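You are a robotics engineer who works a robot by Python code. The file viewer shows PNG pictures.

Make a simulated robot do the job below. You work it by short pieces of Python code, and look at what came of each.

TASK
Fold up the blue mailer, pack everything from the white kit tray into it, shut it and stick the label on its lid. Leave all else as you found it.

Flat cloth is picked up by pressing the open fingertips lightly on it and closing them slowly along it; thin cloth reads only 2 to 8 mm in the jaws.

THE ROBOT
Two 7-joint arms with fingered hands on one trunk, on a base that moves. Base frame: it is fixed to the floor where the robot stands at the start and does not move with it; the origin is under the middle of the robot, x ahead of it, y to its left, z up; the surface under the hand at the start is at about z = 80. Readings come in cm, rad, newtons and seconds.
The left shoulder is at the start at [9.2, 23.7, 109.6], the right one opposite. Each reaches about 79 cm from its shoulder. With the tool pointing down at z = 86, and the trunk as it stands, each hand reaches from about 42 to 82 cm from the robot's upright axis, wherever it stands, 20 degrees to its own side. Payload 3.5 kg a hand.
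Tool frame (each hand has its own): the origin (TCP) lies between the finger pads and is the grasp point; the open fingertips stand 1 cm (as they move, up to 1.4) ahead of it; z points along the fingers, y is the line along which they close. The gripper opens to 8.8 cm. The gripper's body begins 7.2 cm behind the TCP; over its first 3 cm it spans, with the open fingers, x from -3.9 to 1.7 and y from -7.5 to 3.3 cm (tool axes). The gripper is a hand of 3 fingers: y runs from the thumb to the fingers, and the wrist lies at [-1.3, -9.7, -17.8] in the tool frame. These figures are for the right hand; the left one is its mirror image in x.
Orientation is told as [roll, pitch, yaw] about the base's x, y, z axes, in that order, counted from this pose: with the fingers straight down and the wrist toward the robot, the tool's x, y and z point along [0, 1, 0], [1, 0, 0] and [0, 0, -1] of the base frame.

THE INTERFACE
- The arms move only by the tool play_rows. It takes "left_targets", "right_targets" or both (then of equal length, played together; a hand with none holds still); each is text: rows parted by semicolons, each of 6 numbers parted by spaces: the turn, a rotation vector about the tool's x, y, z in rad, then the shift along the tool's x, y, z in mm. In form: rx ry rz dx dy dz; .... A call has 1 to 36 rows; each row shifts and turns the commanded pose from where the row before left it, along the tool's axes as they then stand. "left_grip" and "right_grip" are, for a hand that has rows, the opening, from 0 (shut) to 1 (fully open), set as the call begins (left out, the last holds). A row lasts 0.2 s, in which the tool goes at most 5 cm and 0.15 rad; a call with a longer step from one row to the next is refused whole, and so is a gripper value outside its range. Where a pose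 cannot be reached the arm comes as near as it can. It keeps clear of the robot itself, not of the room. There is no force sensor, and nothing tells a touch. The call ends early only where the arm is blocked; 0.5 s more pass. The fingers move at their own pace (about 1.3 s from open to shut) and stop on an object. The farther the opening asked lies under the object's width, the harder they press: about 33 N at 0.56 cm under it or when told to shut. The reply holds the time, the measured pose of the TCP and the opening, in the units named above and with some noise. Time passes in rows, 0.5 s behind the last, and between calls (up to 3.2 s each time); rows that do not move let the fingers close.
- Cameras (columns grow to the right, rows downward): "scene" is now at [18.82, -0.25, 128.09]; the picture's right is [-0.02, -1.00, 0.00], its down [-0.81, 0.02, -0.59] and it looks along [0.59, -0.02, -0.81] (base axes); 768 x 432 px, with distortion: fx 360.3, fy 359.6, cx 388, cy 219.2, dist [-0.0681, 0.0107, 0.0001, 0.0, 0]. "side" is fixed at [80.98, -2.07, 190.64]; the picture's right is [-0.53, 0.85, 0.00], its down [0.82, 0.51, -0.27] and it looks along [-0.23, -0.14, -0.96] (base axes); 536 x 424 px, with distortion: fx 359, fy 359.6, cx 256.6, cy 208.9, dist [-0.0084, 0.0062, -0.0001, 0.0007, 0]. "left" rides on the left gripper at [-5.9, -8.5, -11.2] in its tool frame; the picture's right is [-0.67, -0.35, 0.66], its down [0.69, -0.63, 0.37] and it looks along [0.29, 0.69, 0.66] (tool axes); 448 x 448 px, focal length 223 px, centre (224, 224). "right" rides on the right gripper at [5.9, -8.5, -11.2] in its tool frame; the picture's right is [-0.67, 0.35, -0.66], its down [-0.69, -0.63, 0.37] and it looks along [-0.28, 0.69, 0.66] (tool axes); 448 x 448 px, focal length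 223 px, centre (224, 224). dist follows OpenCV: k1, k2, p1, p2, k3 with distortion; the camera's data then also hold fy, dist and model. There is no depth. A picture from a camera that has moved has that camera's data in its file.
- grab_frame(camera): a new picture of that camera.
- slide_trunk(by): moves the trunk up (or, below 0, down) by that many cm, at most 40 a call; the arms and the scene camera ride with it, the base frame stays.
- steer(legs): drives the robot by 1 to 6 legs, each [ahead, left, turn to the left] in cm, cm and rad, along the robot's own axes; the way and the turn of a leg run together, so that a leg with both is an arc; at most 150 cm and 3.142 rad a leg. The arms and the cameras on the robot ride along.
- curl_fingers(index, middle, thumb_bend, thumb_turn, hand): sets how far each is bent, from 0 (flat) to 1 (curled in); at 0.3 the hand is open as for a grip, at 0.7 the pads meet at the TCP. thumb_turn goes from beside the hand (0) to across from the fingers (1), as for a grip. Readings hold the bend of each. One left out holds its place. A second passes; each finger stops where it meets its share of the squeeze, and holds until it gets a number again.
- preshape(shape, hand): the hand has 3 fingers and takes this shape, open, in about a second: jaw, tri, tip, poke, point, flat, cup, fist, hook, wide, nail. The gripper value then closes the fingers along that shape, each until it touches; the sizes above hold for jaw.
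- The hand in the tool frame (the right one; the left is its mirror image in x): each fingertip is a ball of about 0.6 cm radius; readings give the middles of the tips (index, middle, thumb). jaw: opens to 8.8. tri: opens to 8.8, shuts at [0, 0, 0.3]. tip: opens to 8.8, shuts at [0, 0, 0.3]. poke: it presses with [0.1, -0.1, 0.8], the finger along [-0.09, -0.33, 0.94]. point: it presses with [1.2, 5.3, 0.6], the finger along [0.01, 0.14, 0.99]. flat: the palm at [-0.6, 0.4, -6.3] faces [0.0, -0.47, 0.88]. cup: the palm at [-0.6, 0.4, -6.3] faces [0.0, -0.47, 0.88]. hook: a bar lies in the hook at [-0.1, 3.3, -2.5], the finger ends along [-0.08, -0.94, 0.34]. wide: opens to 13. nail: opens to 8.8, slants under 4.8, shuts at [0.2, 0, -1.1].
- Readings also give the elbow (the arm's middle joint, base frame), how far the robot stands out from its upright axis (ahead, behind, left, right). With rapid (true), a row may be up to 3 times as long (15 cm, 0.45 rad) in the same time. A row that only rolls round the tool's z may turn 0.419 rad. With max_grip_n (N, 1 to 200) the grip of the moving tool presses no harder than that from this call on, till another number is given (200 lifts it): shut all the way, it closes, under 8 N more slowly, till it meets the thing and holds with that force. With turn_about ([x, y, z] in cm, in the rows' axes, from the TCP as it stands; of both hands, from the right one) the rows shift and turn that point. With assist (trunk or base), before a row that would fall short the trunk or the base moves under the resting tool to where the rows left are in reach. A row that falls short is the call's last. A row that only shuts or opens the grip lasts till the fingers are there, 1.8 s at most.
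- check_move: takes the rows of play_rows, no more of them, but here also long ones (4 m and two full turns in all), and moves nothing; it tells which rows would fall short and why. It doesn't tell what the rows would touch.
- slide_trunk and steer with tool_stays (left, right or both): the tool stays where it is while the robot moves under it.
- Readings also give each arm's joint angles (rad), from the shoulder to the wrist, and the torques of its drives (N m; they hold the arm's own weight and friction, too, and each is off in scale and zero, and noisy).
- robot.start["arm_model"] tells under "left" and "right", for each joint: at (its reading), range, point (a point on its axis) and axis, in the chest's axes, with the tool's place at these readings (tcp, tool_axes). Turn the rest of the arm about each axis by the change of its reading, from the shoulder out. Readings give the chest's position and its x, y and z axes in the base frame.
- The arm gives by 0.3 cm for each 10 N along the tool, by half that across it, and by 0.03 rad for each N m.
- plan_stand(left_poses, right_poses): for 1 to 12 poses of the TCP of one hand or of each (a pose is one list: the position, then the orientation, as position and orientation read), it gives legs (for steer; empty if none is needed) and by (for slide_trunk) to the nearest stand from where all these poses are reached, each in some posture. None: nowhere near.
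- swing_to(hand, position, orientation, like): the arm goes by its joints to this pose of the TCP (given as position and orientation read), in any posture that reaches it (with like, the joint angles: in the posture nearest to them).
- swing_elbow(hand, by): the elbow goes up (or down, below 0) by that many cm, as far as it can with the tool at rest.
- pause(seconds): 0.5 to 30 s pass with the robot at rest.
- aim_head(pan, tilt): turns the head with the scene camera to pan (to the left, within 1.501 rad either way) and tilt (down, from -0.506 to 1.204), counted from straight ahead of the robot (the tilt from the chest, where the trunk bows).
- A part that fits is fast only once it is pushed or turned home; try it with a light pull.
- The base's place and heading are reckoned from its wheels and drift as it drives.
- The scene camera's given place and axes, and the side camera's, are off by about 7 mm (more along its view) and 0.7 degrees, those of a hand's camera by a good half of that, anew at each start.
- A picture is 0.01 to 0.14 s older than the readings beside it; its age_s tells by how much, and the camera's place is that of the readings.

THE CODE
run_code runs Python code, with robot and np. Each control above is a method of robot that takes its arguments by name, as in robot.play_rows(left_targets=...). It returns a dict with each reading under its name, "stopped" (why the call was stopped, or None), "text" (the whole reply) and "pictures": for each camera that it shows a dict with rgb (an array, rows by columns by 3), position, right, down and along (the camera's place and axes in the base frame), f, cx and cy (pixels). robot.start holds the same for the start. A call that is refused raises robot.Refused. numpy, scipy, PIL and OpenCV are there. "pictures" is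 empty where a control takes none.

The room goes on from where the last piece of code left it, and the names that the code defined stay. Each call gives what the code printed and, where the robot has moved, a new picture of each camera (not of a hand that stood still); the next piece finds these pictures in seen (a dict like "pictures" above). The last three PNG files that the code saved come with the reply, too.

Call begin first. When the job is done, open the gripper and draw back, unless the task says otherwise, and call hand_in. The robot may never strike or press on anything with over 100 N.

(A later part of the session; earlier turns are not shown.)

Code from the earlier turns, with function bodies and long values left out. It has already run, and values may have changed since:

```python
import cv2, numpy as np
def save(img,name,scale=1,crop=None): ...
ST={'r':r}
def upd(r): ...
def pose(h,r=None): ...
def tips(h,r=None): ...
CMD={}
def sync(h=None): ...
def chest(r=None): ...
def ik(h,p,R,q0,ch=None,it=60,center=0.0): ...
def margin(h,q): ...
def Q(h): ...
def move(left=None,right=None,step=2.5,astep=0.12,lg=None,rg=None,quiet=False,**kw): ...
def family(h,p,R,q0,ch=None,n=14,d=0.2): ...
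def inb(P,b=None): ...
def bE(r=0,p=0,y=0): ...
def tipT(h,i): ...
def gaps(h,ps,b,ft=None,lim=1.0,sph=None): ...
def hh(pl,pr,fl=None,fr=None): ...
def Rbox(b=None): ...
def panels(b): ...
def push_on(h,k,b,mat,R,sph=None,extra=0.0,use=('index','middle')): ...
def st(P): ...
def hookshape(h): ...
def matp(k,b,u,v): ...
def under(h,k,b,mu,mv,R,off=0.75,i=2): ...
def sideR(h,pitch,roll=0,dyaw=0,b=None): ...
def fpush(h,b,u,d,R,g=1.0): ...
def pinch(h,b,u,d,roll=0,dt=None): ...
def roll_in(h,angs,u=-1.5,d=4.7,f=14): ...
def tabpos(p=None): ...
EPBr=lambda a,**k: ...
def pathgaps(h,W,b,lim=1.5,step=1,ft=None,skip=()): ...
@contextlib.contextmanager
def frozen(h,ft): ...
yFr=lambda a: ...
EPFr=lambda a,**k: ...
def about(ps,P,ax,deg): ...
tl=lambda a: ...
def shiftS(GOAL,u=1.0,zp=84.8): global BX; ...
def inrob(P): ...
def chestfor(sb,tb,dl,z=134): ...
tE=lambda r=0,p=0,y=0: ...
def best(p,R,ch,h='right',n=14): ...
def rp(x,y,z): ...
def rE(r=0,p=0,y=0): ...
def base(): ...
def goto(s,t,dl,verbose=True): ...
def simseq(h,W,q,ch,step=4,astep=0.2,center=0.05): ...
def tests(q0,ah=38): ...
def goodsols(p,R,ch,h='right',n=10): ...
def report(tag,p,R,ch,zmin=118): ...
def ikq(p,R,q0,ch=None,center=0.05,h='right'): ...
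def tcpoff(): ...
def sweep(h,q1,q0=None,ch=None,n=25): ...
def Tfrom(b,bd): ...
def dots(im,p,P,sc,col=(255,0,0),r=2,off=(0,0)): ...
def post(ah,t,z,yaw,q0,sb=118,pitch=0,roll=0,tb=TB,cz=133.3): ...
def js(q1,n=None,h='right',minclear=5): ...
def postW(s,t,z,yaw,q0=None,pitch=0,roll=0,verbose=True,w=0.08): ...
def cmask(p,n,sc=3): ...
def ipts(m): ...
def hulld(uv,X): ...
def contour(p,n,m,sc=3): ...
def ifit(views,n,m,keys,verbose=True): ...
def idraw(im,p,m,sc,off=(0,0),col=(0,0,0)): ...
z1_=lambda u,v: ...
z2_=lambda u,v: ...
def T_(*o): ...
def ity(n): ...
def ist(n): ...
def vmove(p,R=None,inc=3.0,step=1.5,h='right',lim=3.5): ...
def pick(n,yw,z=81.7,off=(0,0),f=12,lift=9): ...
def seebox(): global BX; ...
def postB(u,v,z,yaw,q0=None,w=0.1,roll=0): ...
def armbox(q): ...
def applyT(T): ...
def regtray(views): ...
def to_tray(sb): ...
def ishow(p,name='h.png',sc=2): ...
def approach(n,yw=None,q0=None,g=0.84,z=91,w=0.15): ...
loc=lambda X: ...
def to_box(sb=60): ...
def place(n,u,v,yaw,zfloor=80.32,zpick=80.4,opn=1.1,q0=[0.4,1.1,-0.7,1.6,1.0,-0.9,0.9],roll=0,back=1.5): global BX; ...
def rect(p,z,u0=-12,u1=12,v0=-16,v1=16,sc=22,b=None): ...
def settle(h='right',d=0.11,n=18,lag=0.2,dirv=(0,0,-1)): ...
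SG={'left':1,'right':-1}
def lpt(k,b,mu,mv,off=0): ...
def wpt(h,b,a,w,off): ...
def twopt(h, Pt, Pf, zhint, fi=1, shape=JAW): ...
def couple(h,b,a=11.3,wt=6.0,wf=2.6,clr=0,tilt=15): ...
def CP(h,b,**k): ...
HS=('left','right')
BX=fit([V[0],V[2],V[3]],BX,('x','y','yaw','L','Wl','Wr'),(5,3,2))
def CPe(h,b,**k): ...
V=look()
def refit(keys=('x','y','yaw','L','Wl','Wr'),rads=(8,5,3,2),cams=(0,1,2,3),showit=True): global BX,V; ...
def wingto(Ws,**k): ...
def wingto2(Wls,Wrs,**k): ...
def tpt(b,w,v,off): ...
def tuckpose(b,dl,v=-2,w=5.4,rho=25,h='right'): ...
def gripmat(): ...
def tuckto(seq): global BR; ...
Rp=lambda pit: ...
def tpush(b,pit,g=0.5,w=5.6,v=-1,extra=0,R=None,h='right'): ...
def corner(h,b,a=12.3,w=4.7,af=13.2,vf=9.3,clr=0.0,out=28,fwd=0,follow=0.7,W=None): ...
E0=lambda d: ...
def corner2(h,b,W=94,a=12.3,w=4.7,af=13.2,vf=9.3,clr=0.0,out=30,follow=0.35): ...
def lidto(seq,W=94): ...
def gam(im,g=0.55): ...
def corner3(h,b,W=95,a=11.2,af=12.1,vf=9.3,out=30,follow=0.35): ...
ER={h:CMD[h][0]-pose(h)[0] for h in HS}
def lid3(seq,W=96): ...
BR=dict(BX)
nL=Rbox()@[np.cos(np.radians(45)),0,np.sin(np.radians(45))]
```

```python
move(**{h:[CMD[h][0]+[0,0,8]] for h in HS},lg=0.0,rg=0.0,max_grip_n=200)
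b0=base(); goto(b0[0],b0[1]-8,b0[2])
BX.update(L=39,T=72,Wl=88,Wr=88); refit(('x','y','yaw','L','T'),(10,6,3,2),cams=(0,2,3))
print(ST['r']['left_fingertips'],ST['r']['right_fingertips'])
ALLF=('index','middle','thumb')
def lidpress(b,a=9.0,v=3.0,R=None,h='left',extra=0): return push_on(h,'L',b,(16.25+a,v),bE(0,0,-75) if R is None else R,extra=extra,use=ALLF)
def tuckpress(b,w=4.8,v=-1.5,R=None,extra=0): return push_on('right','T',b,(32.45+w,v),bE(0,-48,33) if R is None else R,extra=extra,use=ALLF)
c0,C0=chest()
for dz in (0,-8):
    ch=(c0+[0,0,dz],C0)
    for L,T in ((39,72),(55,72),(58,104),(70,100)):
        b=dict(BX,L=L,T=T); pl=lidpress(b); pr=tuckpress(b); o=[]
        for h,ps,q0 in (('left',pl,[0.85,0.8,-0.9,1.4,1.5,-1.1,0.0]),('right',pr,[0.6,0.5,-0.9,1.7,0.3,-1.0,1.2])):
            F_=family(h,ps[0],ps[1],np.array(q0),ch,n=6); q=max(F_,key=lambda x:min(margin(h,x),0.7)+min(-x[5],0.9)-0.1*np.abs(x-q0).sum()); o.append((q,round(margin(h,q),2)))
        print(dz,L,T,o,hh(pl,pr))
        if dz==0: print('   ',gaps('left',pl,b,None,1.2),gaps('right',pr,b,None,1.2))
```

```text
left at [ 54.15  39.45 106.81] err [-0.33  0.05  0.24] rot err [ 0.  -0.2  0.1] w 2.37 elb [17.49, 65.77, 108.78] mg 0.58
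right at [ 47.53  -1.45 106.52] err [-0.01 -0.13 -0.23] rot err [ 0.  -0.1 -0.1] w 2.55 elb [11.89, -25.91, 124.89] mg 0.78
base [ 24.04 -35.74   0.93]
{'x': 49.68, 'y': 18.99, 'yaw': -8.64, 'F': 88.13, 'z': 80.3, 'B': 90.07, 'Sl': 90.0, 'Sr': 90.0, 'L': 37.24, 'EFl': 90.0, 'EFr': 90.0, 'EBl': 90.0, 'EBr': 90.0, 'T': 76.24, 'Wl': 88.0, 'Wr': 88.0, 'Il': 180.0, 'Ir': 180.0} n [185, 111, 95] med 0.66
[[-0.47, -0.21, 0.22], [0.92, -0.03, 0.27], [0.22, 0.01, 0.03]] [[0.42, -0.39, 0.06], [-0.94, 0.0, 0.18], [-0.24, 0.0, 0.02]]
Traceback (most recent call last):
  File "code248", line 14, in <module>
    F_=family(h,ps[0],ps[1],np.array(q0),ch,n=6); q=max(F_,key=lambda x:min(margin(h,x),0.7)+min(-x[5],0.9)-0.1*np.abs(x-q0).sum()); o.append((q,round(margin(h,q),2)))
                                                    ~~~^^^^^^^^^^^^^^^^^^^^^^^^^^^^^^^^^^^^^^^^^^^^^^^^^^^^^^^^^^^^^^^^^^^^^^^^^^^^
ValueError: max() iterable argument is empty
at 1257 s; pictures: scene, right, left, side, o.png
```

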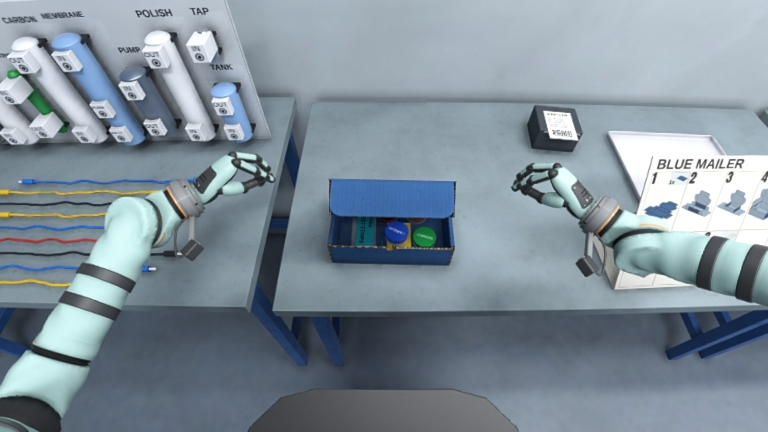

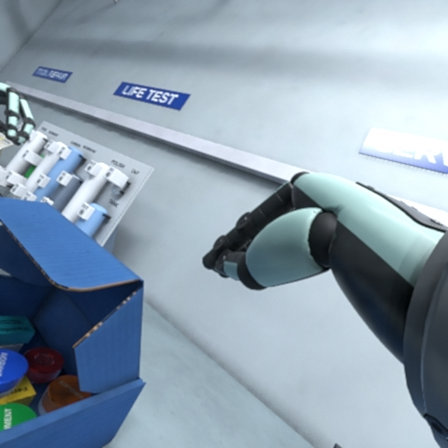

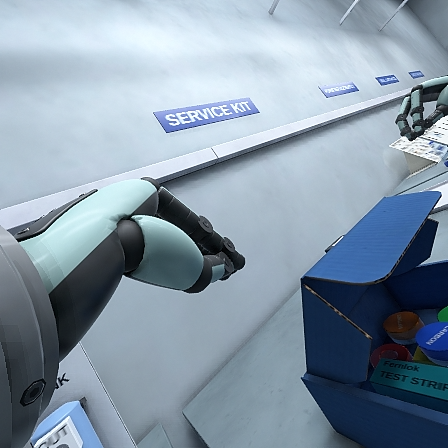

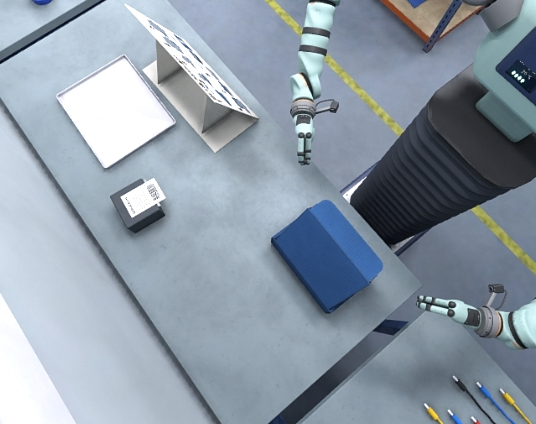

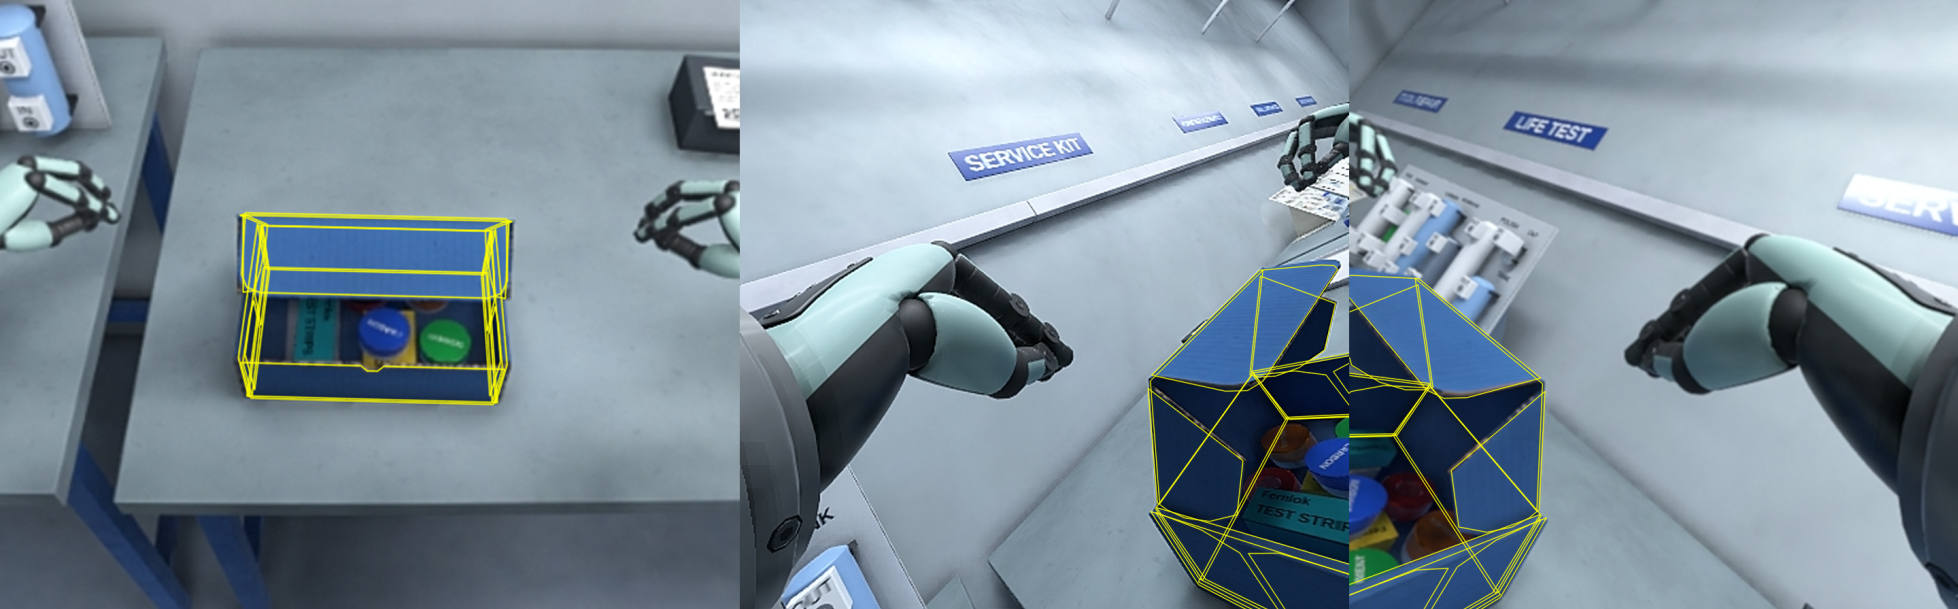

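```python
for dz in (0,-8,-14):
    ch=(c0+[0,0,dz],C0)
    for L,T in ((39,72),(55,72),(58,104),(70,100)):
        b=dict(BX,L=L,T=T); pl=lidpress(b,R=bE(0,0,-65)); pr=tuckpress(b); o=[]
        for h,ps,q0 in (('left',pl,[0.85,0.8,-0.9,1.4,1.5,-1.1,0.0]),('right',pr,[0.6,0.5,-0.9,1.7,0.3,-1.0,1.2])):
            F_=family(h,ps[0],ps[1],np.array(q0),ch,n=6)
            if not F_: o.append('x'); continue
            q=max(F_,key=lambda x:min(margin(h,x),0.7)+min(-x[5],0.9)-0.1*np.abs(x-q0).sum()); o.append((q,round(margin(h,q),2)))
        print(dz,L,T,o,hh(pl,pr))
        if dz==0: print('   ',gaps('left',pl,b,None,1.2),gaps('right',pr,b,None,1.2))
```

```text
0 39 72 [(array([ 1.1 ,  0.2 , -0.87,  0.6 ,  1.73, -1.06, -0.57]), 0.57), (array([ 0.66,  0.68, -1.3 ,  1.75, -0.72, -0.81,  2.1 ]), 0.77)] (8.5, 'palm', 'middle')
    {'index/L': 0.3, 'indextip/L': 0.0, 'middletip/L': 1.0, 'thumb/L': 0.8, 'thumbtip/L': 0.7} {'index/T': 0.6, 'indextip/T': 0.2, 'middle/T': 0.4, 'middletip/T': 0.0, 'thumb/T': 0.5, 'thumbtip/T': 0.3}
0 55 72 [(array([ 1.01,  0.25, -0.91,  0.77,  1.67, -1.02, -0.48]), 0.66), (array([ 0.46,  0.6 , -1.2 ,  1.67, -0.96, -0.71,  2.1 ]), 0.84)] (9.3, 'index', 'middle')
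    {'index/L': 0.4, 'indextip/L': 0.0, 'middle/L': 1.0, 'middletip/L': 0.7, 'thumb/L': 0.8, 'thumbtip/L': 0.6} {'index/T': 0.9, 'indextip/T': 0.5, 'middle/T': 0.3, 'middletip/T': 0.0, 'thumb/T': 0.7, 'thumbtip/T': 0.4}
0 58 104 [(array([ 1.  ,  0.26, -0.91,  0.79,  1.66, -1.02, -0.47]), 0.66), (array([ 0.08,  0.18, -0.54,  1.5 , -0.26,  0.02,  0.44]), 0.58)] (7.9, 'index', 'middle')
    {'index/L': 0.4, 'indextip/L': 0.0, 'middle/L': 1.0, 'middletip/L': 0.7, 'thumb/L': 0.8, 'thumbtip/L': 0.5} {'index/T': 1.2, 'indextip/T': 0.9, 'middle/T': 0.1, 'middletip/T': 0.0, 'thumb/T': 1.0, 'thumbtip/T': 0.5}
0 70 100 [(array([ 0.96,  0.26, -0.93,  0.82,  1.63, -0.98, -0.47]), 0.66), (array([ 0.05,  0.12, -0.5 ,  1.38, -0.39,  0.16,  0.43]), 0.52)] (8.0, 'indextip', 'middle')
    {'index/L': 0.4, 'indextip/L': 0.0, 'middle/L': 0.7, 'middletip/L': 0.4, 'thumb/L': 0.8, 'thumbtip/L': 0.4} {'index/F': 0.9, 'indextip/F': 0.5, 'middle/F': 1.0, 'middletip/F': 0.6, 'thumb/F': 0.8, 'thumbtip/F': 0.6, 'middle/L': 1.1, 'indextip/T': 1.0, 'middle/T': 0.0, 'middletip/T': 0.0, 'thumb/T': 1.0, 'thumbtip/T': 0.5}
-8 39 72 [(array([ 1.15,  0.34, -0.89,  0.89,  1.75, -1.19, -0.29]), 0.74), (array([ 0.8 ,  0.79, -1.29,  1.98, -0.39, -0.92,  1.94]), 0.54)] (8.5, 'palm', 'middle')
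-8 55 72 [(array([ 1.08,  0.39, -0.92,  1.02,  1.69, -1.16, -0.22]), 0.79), (array([ 0.65,  0.74, -1.28,  1.94, -0.56, -0.9 ,  1.96]), 0.57)] (9.3, 'index', 'middle')
-8 58 104 [(array([ 1.07,  0.39, -0.92,  1.04,  1.68, -1.16, -0.21]), 0.79), (array([ 0.67,  0.7 , -1.33,  1.81, -0.67, -0.87,  2.09]), 0.7)] (7.9, 'index', 'middle')
-8 70 100 [(array([ 1.03,  0.4 , -0.93,  1.08,  1.64, -1.12, -0.2 ]), 0.8), (array([ 0.55,  0.64, -1.26,  1.73, -0.84, -0.78,  2.1 ]), 0.79)] (8.0, 'indextip', 'middle')
-14 39 72 [(array([ 1.23,  0.41, -0.88,  0.98,  1.8 , -1.3 , -0.16]), 0.81), (array([ 0.6 ,  0.69, -0.89,  2.1 , -0.03, -0.86,  1.36]), 0.42)] (8.5, 'palm', 'middle')
-14 55 72 [(array([ 1.16,  0.45, -0.9 ,  1.12,  1.75, -1.27, -0.09]), 0.85), (array([ 0.62,  0.76, -1.11,  2.1 , -0.3 , -0.91,  1.68]), 0.42)] (9.3, 'index', 'middle')
-14 58 104 [(array([ 1.15,  0.45, -0.9 ,  1.14,  1.74, -1.26, -0.08]), 0.85), (array([ 0.75,  0.78, -1.29,  1.99, -0.43, -0.94,  1.95]), 0.52)] (7.9, 'index', 'middle')
-14 70 100 [(array([ 1.11,  0.46, -0.91,  1.19,  1.7 , -1.23, -0.07]), 0.86), (array([ 0.65,  0.73, -1.28,  1.92, -0.57, -0.88,  1.96]), 0.59)] (8.0, 'indextip', 'middle')
at 1257 s; pictures: none, as the robot has not moved
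```

```python
move(**{h:[CMD[h][0]+[0,0,6]] for h in HS},quiet=True)
upd(robot.slide_trunk(by=-7)); sync()
RL=bE(0,0,-65); RT=bE(0,-48,22)
pl=lidpress(BX,R=RL); pl=(pl[0]+Rbox()@[1,5,11],pl[1])
pr=tuckpress(dict(BX,L=56,T=73),R=RT); pr=(pr[0]+Rbox()@[-4.5,-3,4],pr[1])
ql_,e=ik('left',pl[0],pl[1],np.array([1.15,0.5,-0.89,1.0,1.75,-1.19,-0.2]),None,100); print(ql_,e)
qr_,e=ik('right',pr[0],pr[1],np.array([0.7,0.6,-1.1,1.9,-0.3,-1.1,1.9]),None,100); print(qr_,e)
print(sweep('left',ql_),sweep('right',qr_)); print(Q('left'),Q('right'))
```

```text
[ 1.28  0.56 -0.85  1.07  1.92 -1.4  -0.14] 9.130422277674218e-05
[ 0.49  0.75 -1.21  2.22 -0.44 -1.26  1.84] 0.00018416483200526954
sweep s,t,z [-18.  -5. 103.] [ 20.  27. 130.] card 53.1 box 2.4
sweep s,t,z [ 26. -18.  91.] [ 66.  13. 113.] card 16.1 box 3.8
(2.351932950550431, 103.15504892812652) (3.7684157032508687, 90.88576871361765)
[ 0.17  0.64 -0.04  1.85  2.06 -0.8  -0.69] [ 0.4   1.32 -0.81  1.92  0.74  0.47  0.4 ]
at 1260 s; pictures: scene, right, left, side
```

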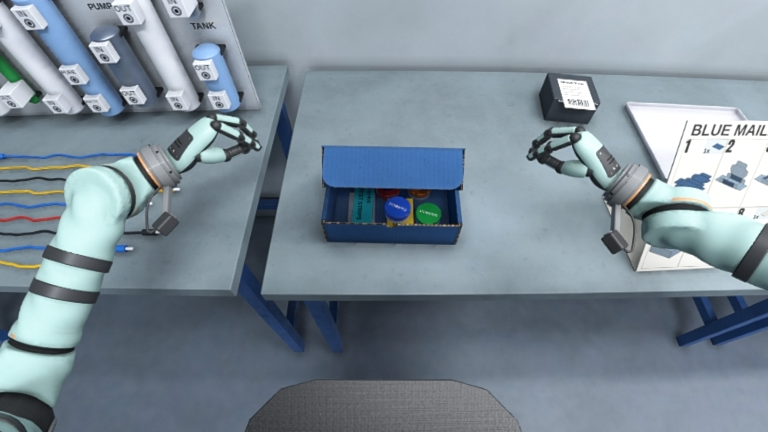

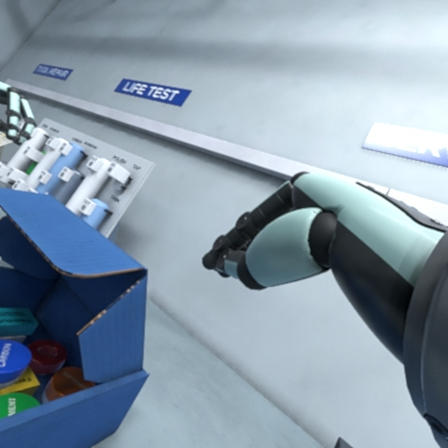

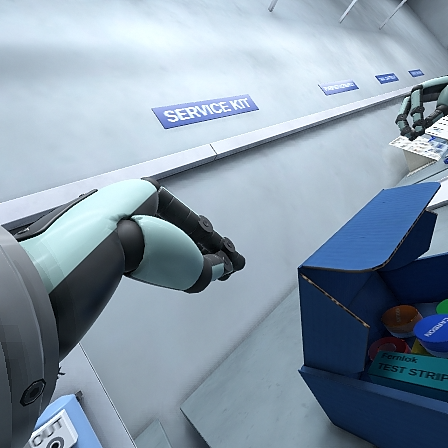

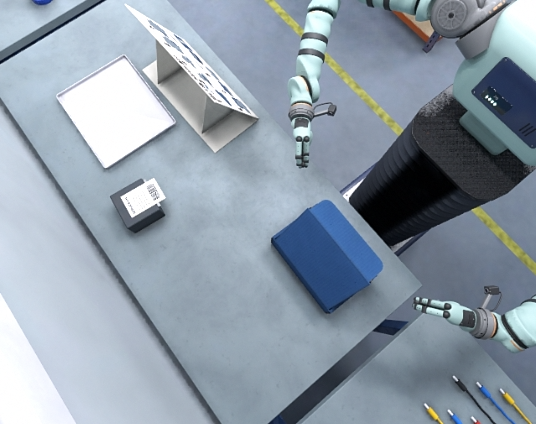

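```python
move(left=[CMD['left'][0]+[0,0,4]],quiet=True)
js(ql_,h='left',minclear=3); js(qr_,minclear=3)
refit(('x','y','yaw','L','T'),(8,5,3,2))
```

```text
sweep s,t,z [-18.  -5. 105.] [ 20.  27. 130.] card 53.3 box 4.0
at [16.7 24.3] 107.07 q [ 1.27  0.55 -0.82  1.06  1.91 -1.42 -0.14] card 16.1
sweep s,t,z [ 26. -18.  91.] [ 66.  13. 113.] card 16.1 box 3.7
at [28.7  5.2] 98.97 q [ 0.45  0.74 -1.17  2.23 -0.45 -1.23  1.79] card 27.0
{'x': 49.62, 'y': 19.09, 'yaw': -8.84, 'F': 88.13, 'z': 80.3, 'B': 90.07, 'Sl': 90.0, 'Sr': 90.0, 'L': 37.22, 'EFl': 90.0, 'EFr': 90.0, 'EBl': 90.0, 'EBr': 90.0, 'T': 72.22, 'Wl': 88.0, 'Wr': 88.0, 'Il': 180.0, 'Ir': 180.0} n [143, 188, 109, 88] med 0.73
at 1269 s; pictures: scene, right, left, side, o.png
```

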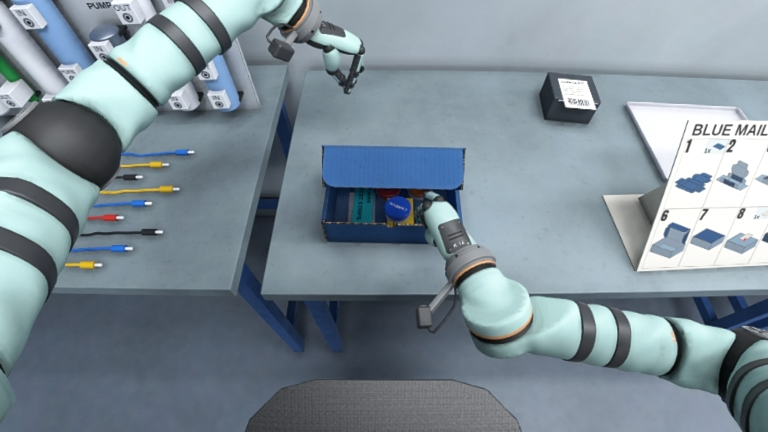

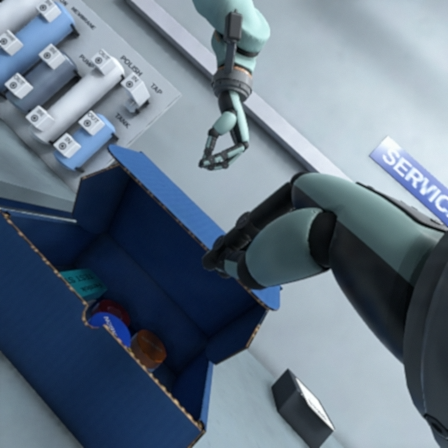

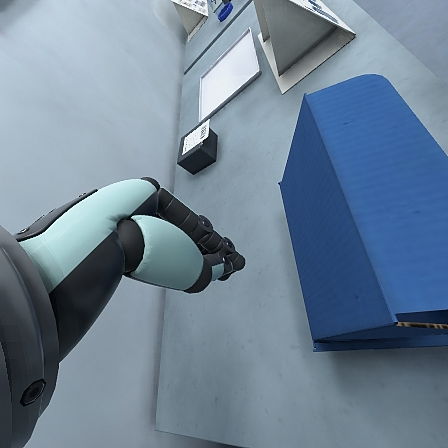

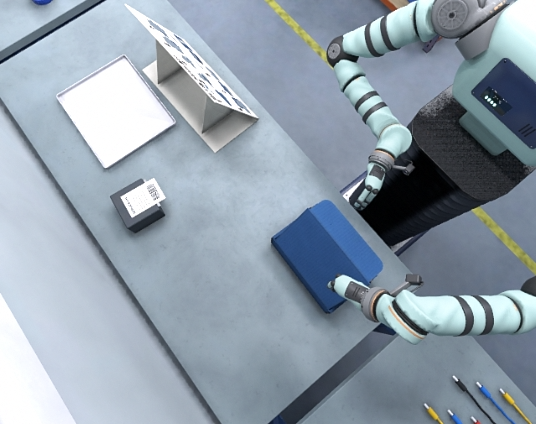

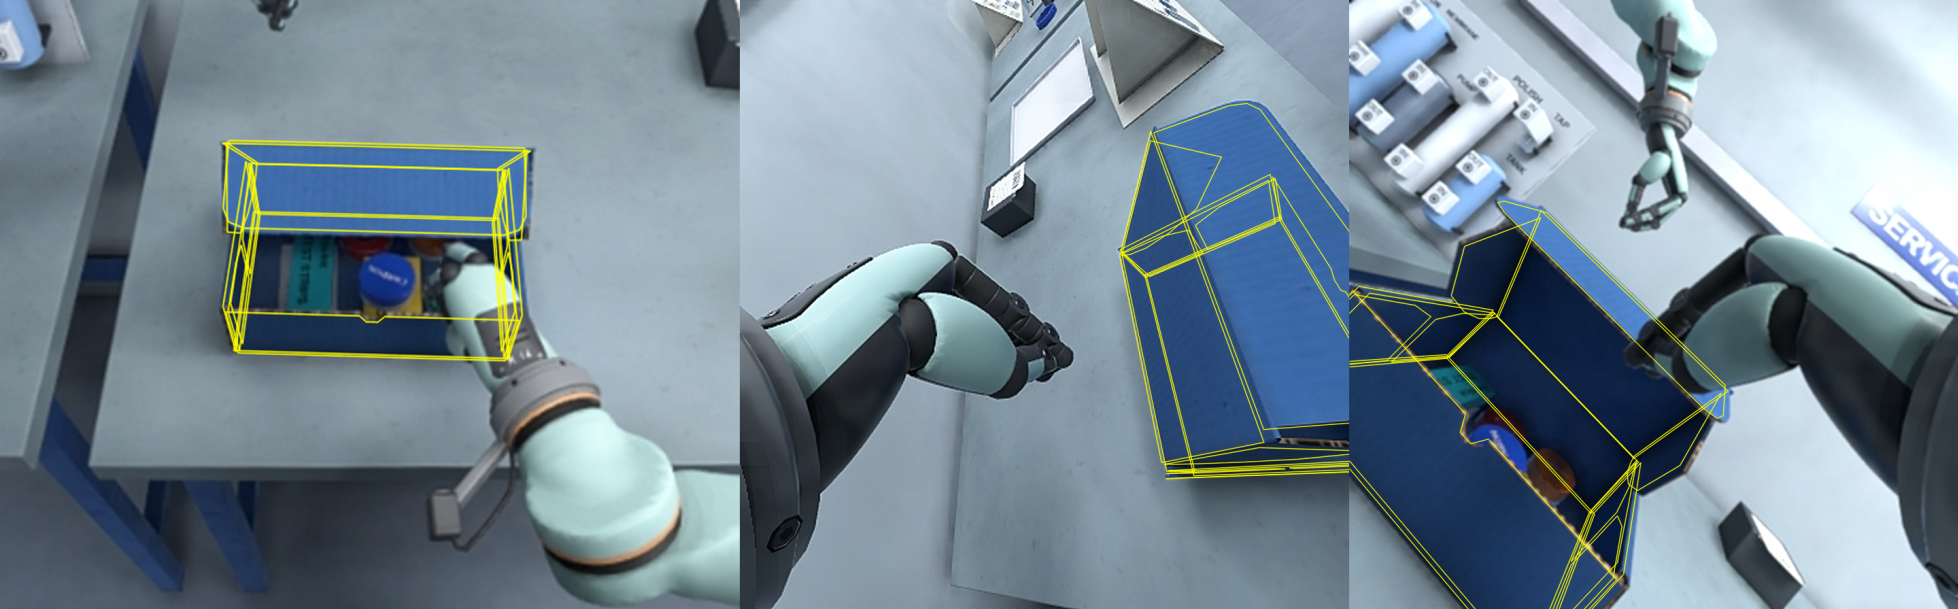

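```python
ER={h:CMD[h][0]-pose(h)[0] for h in HS}; BR=dict(BX)
def LP(L,a,extra=0,v=2.5): p,R=lidpress(dict(BR,L=L),a=a,v=v,R=RL,extra=extra); return (p+ER['left'],R)
def TP(L,T,w=4.8,extra=0,v=-1.5): p,R=tuckpress(dict(BR,L=L,T=T),w=w,v=v,R=RT,extra=extra); return (p+ER['right'],R)
w0=LP(37,10.5); WP=[(w0[0]+Rbox()@[1.5,0,4],RL),(w0[0]+Rbox()@[0.6,0,0.8],RL)]; print(pathgaps('left',WP,BX,1.5))
move(left=WP,step=1.5); ER['left']=CMD['left'][0]-pose('left')[0]
move(left=[LP(37,10.4),LP(44,10.0),LP(50,9.6),LP(57,9.2)],step=0.6)
BX.update(L=55); refit(('x','y','yaw','L','T'),(10,6,4,2)); print(gaps('left',pose('left'),BX,None,1.0))
```

```text
{'index/L': 1.3, 'indextip/L': 1.1}
left at [53.7  20.85 97.97] err [ 0.06  0.02 -0.22] rot err [-0.  -0.1  0. ] w 0.01 elb [31.24, 50.59, 115.94] mg 0.81
left at [51.08 21.04 94.37] err [-0.02 -0.17 -0.05] rot err [-0.1 -0.1  0. ] w 0.01 elb [29.91, 52.41, 113.43] mg 0.83
{'x': 49.55, 'y': 19.02, 'yaw': -9.11, 'F': 88.13, 'z': 80.3, 'B': 90.07, 'Sl': 90.0, 'Sr': 90.0, 'L': 54.82, 'EFl': 90.0, 'EFr': 90.0, 'EBl': 90.0, 'EBr': 90.0, 'T': 68.2, 'Wl': 88.0, 'Wr': 88.0, 'Il': 180.0, 'Ir': 180.0} n [171, 181, 62, 71] med 0.72
{'index/L': 0.2, 'indextip/L': -0.2, 'middle/L': 0.8, 'middletip/L': 0.5, 'thumb/L': 0.7, 'thumbtip/L': 0.5}
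at 1274 s; pictures: scene, left, side, o.png
```

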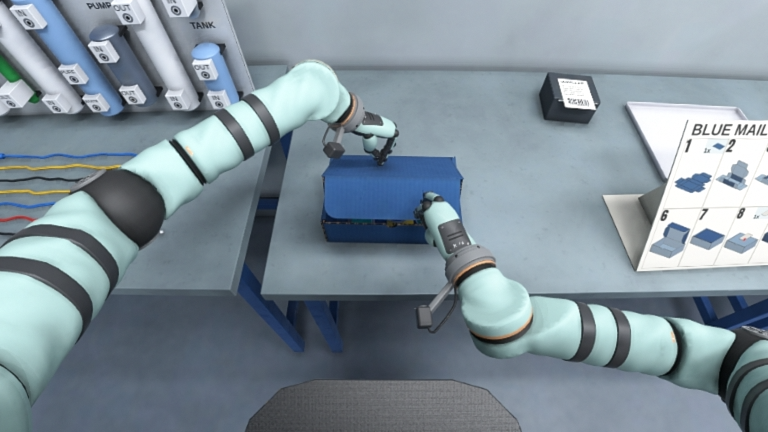

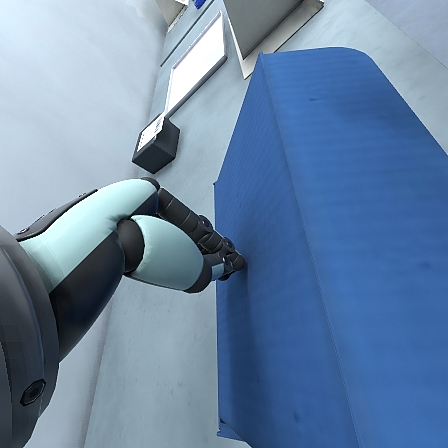

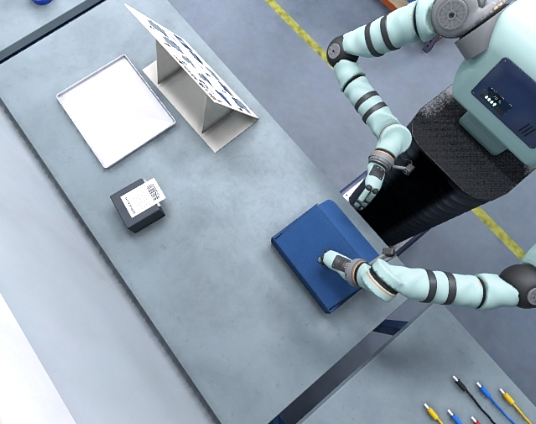

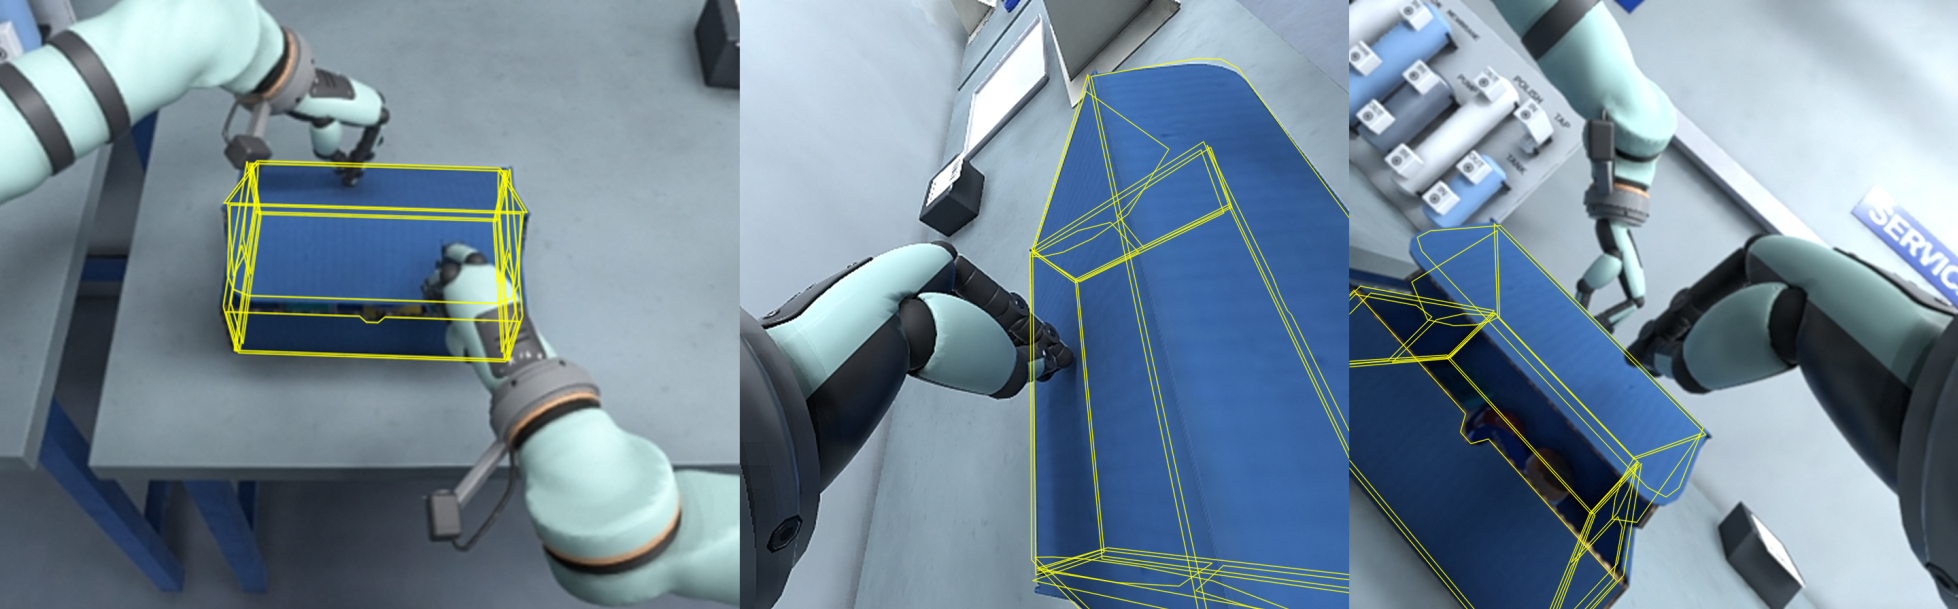

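```python
BR=dict(BX); w0=TP(55.5,70,w=4.8)
move(right=[(w0[0]+Rbox()@[-1.0,0,1.2],RT)],step=1.5); ER['right']=CMD['right'][0]-pose('right')[0]
move(right=[TP(55.5,T) for T in (72,82,92,103)],step=0.5)
BX.update(L=56,T=102); refit(('x','y','yaw','L','T'),(8,6,4,2)); print(gaps('left',pose('left'),BX,None,1.0),gaps('right',pose('right'),BX,None,1.0)); print(inb(tpt(BX,7.1,0,0),BX))
```

```text
right at [39.12 19.46 96.31] err [ 0.06  0.09 -0.26] rot err [-0.3  0.3  0. ] w 0.01 elb [8.85, -12.84, 103.23] mg 0.47
right at [41.53 18.86 93.6 ] err [-0.11 -0.    0.  ] rot err [-0.3  0.2 -0. ] w 0.01 elb [9.76, -12.13, 103.03] mg 0.63
{'x': 50.25, 'y': 18.8, 'yaw': -8.54, 'F': 88.13, 'z': 80.3, 'B': 90.07, 'Sl': 90.0, 'Sr': 90.0, 'L': 57.0, 'EFl': 90.0, 'EFr': 90.0, 'EBl': 90.0, 'EBr': 90.0, 'T': 92.59, 'Wl': 88.0, 'Wr': 88.0, 'Il': 180.0, 'Ir': 180.0} n [187, 173, 62, 62] med 0.67
{'index/L': 0.2, 'indextip/L': -0.1, 'middle/L': 0.8, 'middletip/L': 0.5, 'thumb/L': 0.7, 'thumbtip/L': 0.4} {'indextip/T': 0.8, 'middle/T': 0.3, 'middletip/T': 0.2, 'thumbtip/T': 0.6}
[-8.74 -0.   90.78]
at 1277 s; pictures: scene, right, side, o.png
```

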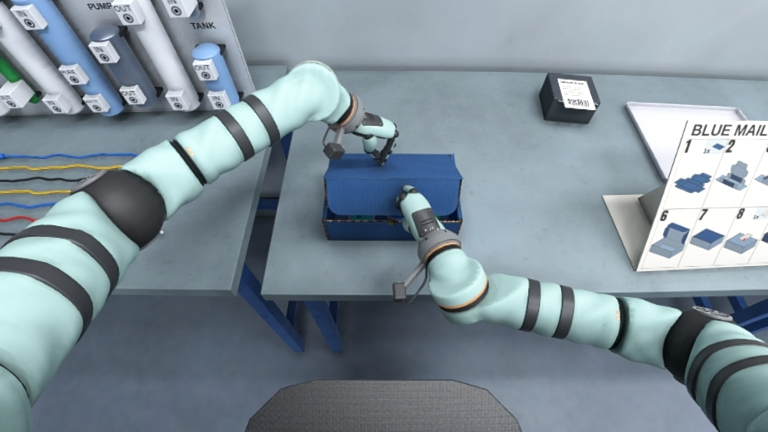

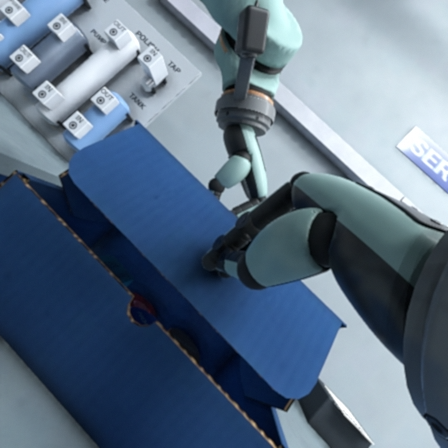

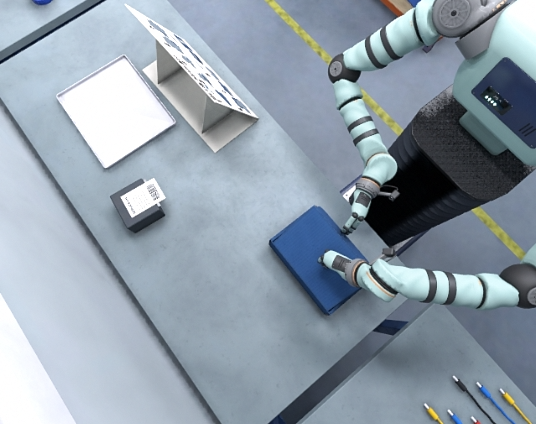

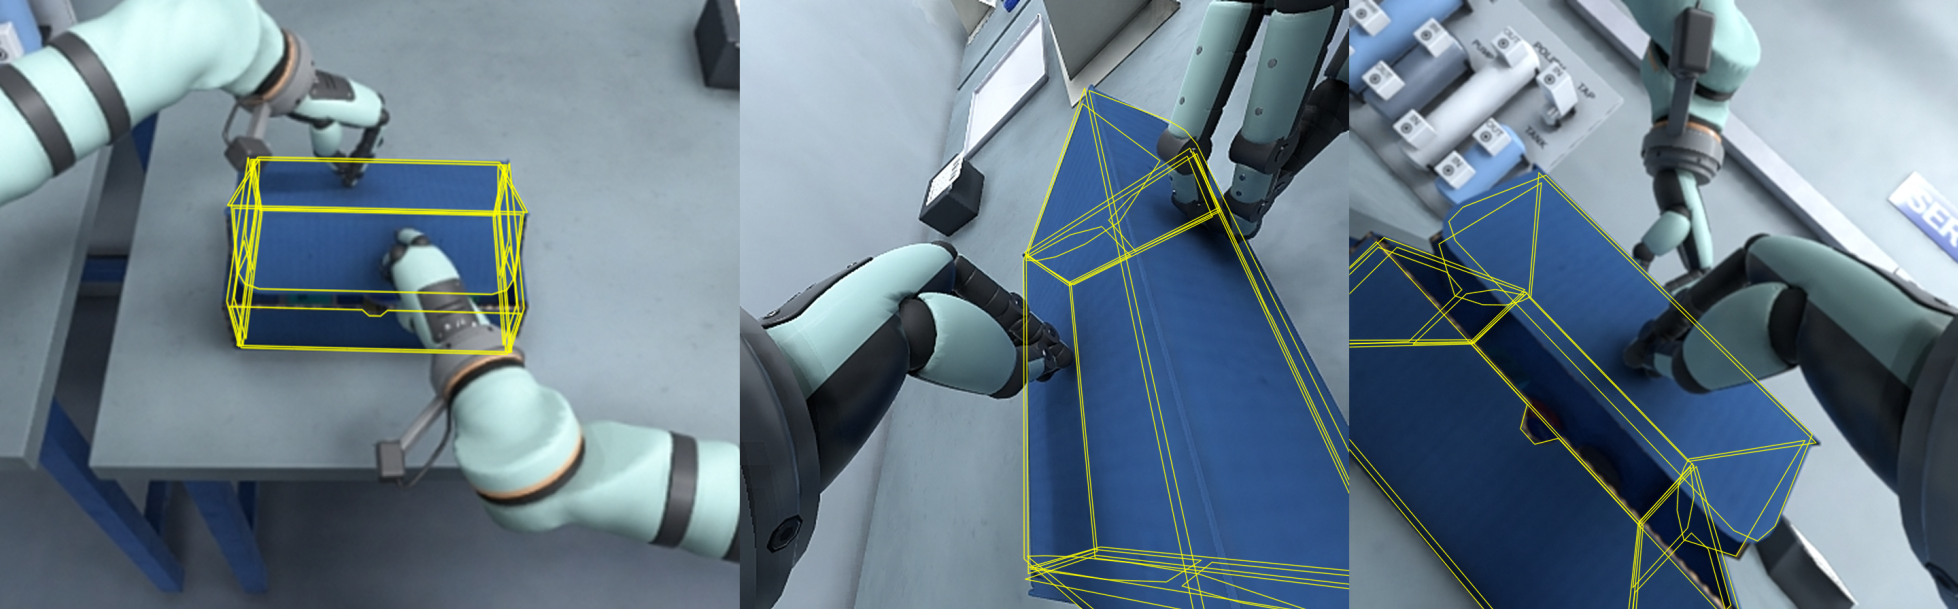

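```python
BR=dict(BX)
def matof(h,k,i):
    x=np.linalg.inv(panels(BX)[1][k])@np.r_[tips(h)[i],1]; return x[:3]
print(matof('left','L',0)-[16.25,0,0],matof('right','T',1)-[32.45,0,0])
al=float(matof('left','L',0)[0]-16.25); print(inb(CMD['left'][0],BX),inb(LP(58.5,9.6)[0],BX),inb(CMD['right'][0],BX),inb(TP(58,105,w=4.5)[0],BX))
move(left=[CMD['left'][0]+Rbox()@[-0.15,0,0]],right=[CMD['right'][0]+Rbox()@[1.15,0,-0.5]],step=0.3)
BX.update(L=58,T=102); refit(('x','y','yaw','L','T'),(8,6,4,2)); print(gaps('left',pose('left'),BX,None,1.0),gaps('right',pose('right'),BX,None,1.0)); print(inb(tpt(BX,7.1,0,0),BX))
```

```text
[10.37  2.52 -0.56] [ 4.47 -2.06 -0.86]
[ 0.48  2.51 94.42] [ 0.6   2.31 94.35] [-8.53 -1.21 93.6 ] [-7.77 -1.4  93.09]
left at [51.06 21.17 94.37] err [ 0.11 -0.06 -0.05] rot err [-0.  -0.1  0. ] w 0.01 elb [29.9, 52.66, 113.18] mg 0.83
right at [42.62 18.76 92.93] err [-0.16  0.07 -0.17] rot err [-0.3  0.4 -0.2] w 0.01 elb [10.29, -11.89, 103.37] mg 0.68
{'x': 51.1, 'y': 18.97, 'yaw': -5.26, 'F': 88.13, 'z': 80.3, 'B': 90.07, 'Sl': 90.0, 'Sr': 90.0, 'L': 58.6, 'EFl': 90.0, 'EFr': 90.0, 'EBl': 90.0, 'EBr': 90.0, 'T': 100.81, 'Wl': 88.0, 'Wr': 88.0, 'Il': 180.0, 'Ir': 180.0} n [183, 232, 99, 53] med 0.77
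{'index/L': 0.1, 'indextip/L': -0.2, 'middle/L': 0.6, 'middletip/L': 0.4, 'thumb/L': 0.6, 'thumbtip/L': 0.3} {'middle/T': 0.6, 'middletip/T': 0.5, 'thumbtip/T': 0.8}
[-7.89  0.   89.87]
at 1279 s; pictures: scene, right, side, o.png
```

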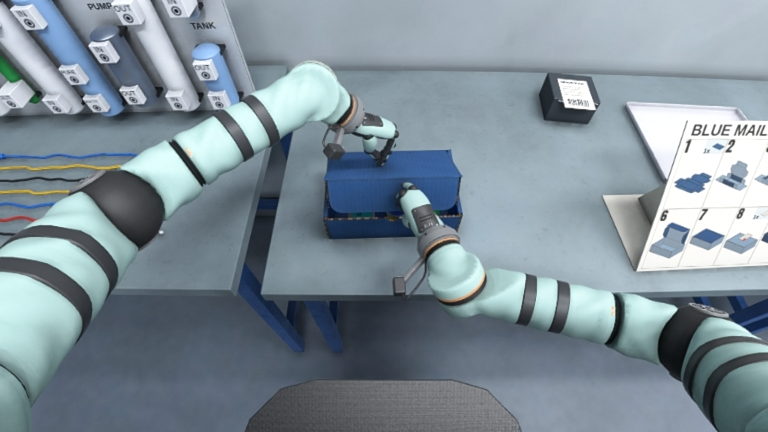

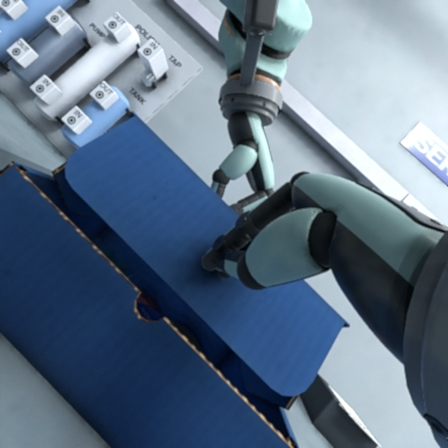

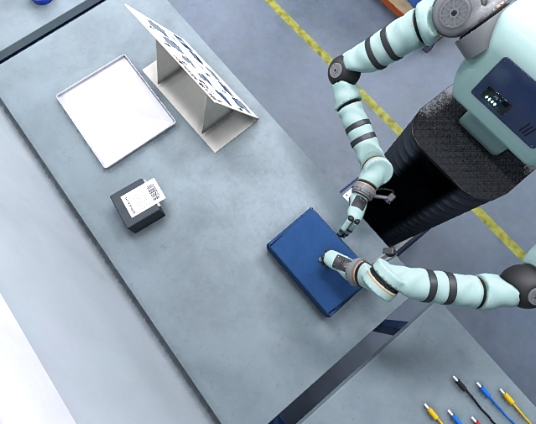

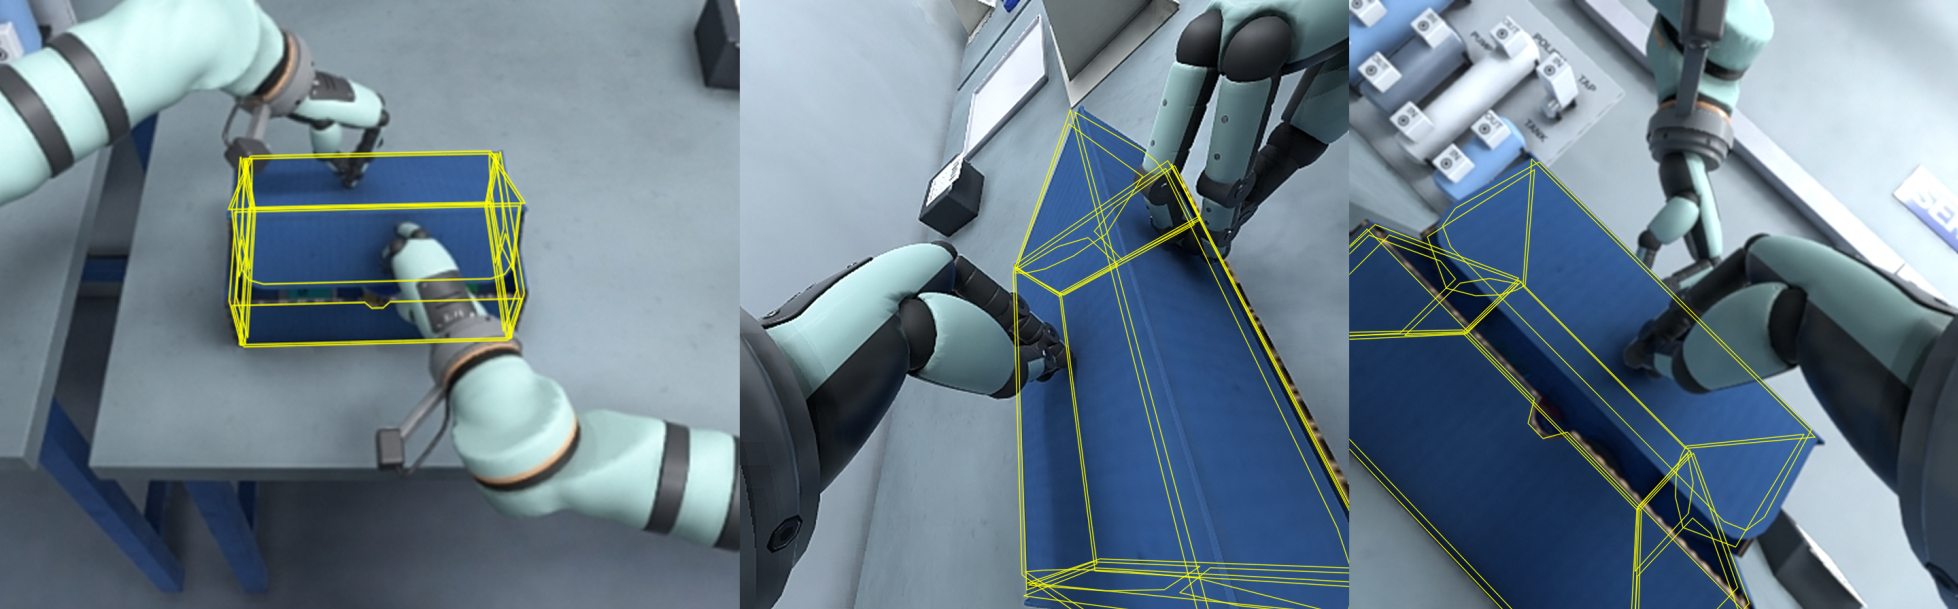

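```python
print(inb(V[2]['position'],BX),inb(V[3]['position'],BX),inb(V[0]['position'],BX))
a=cv2.resize(gam(V[2]['rgb'][100:448,260:448]),None,fx=3,fy=3,interpolation=cv2.INTER_CUBIC); c=cv2.resize(gam(V[3]['rgb'][100:448,0:360]),None,fx=3,fy=3,interpolation=cv2.INTER_CUBIC)
save(np.hstack([a,c]),'z.png'); save(cv2.resize(gam(V[0]['rgb'][130:260,300:490]),None,fx=7,fy=7,interpolation=cv2.INTER_CUBIC),'z2.png')
```

```text
[ -8.98   8.13 105.65] [-23.51  -0.25  94.07] [-45.86   2.22 145.07]
at 1279 s; pictures: z.png, z2.png
```

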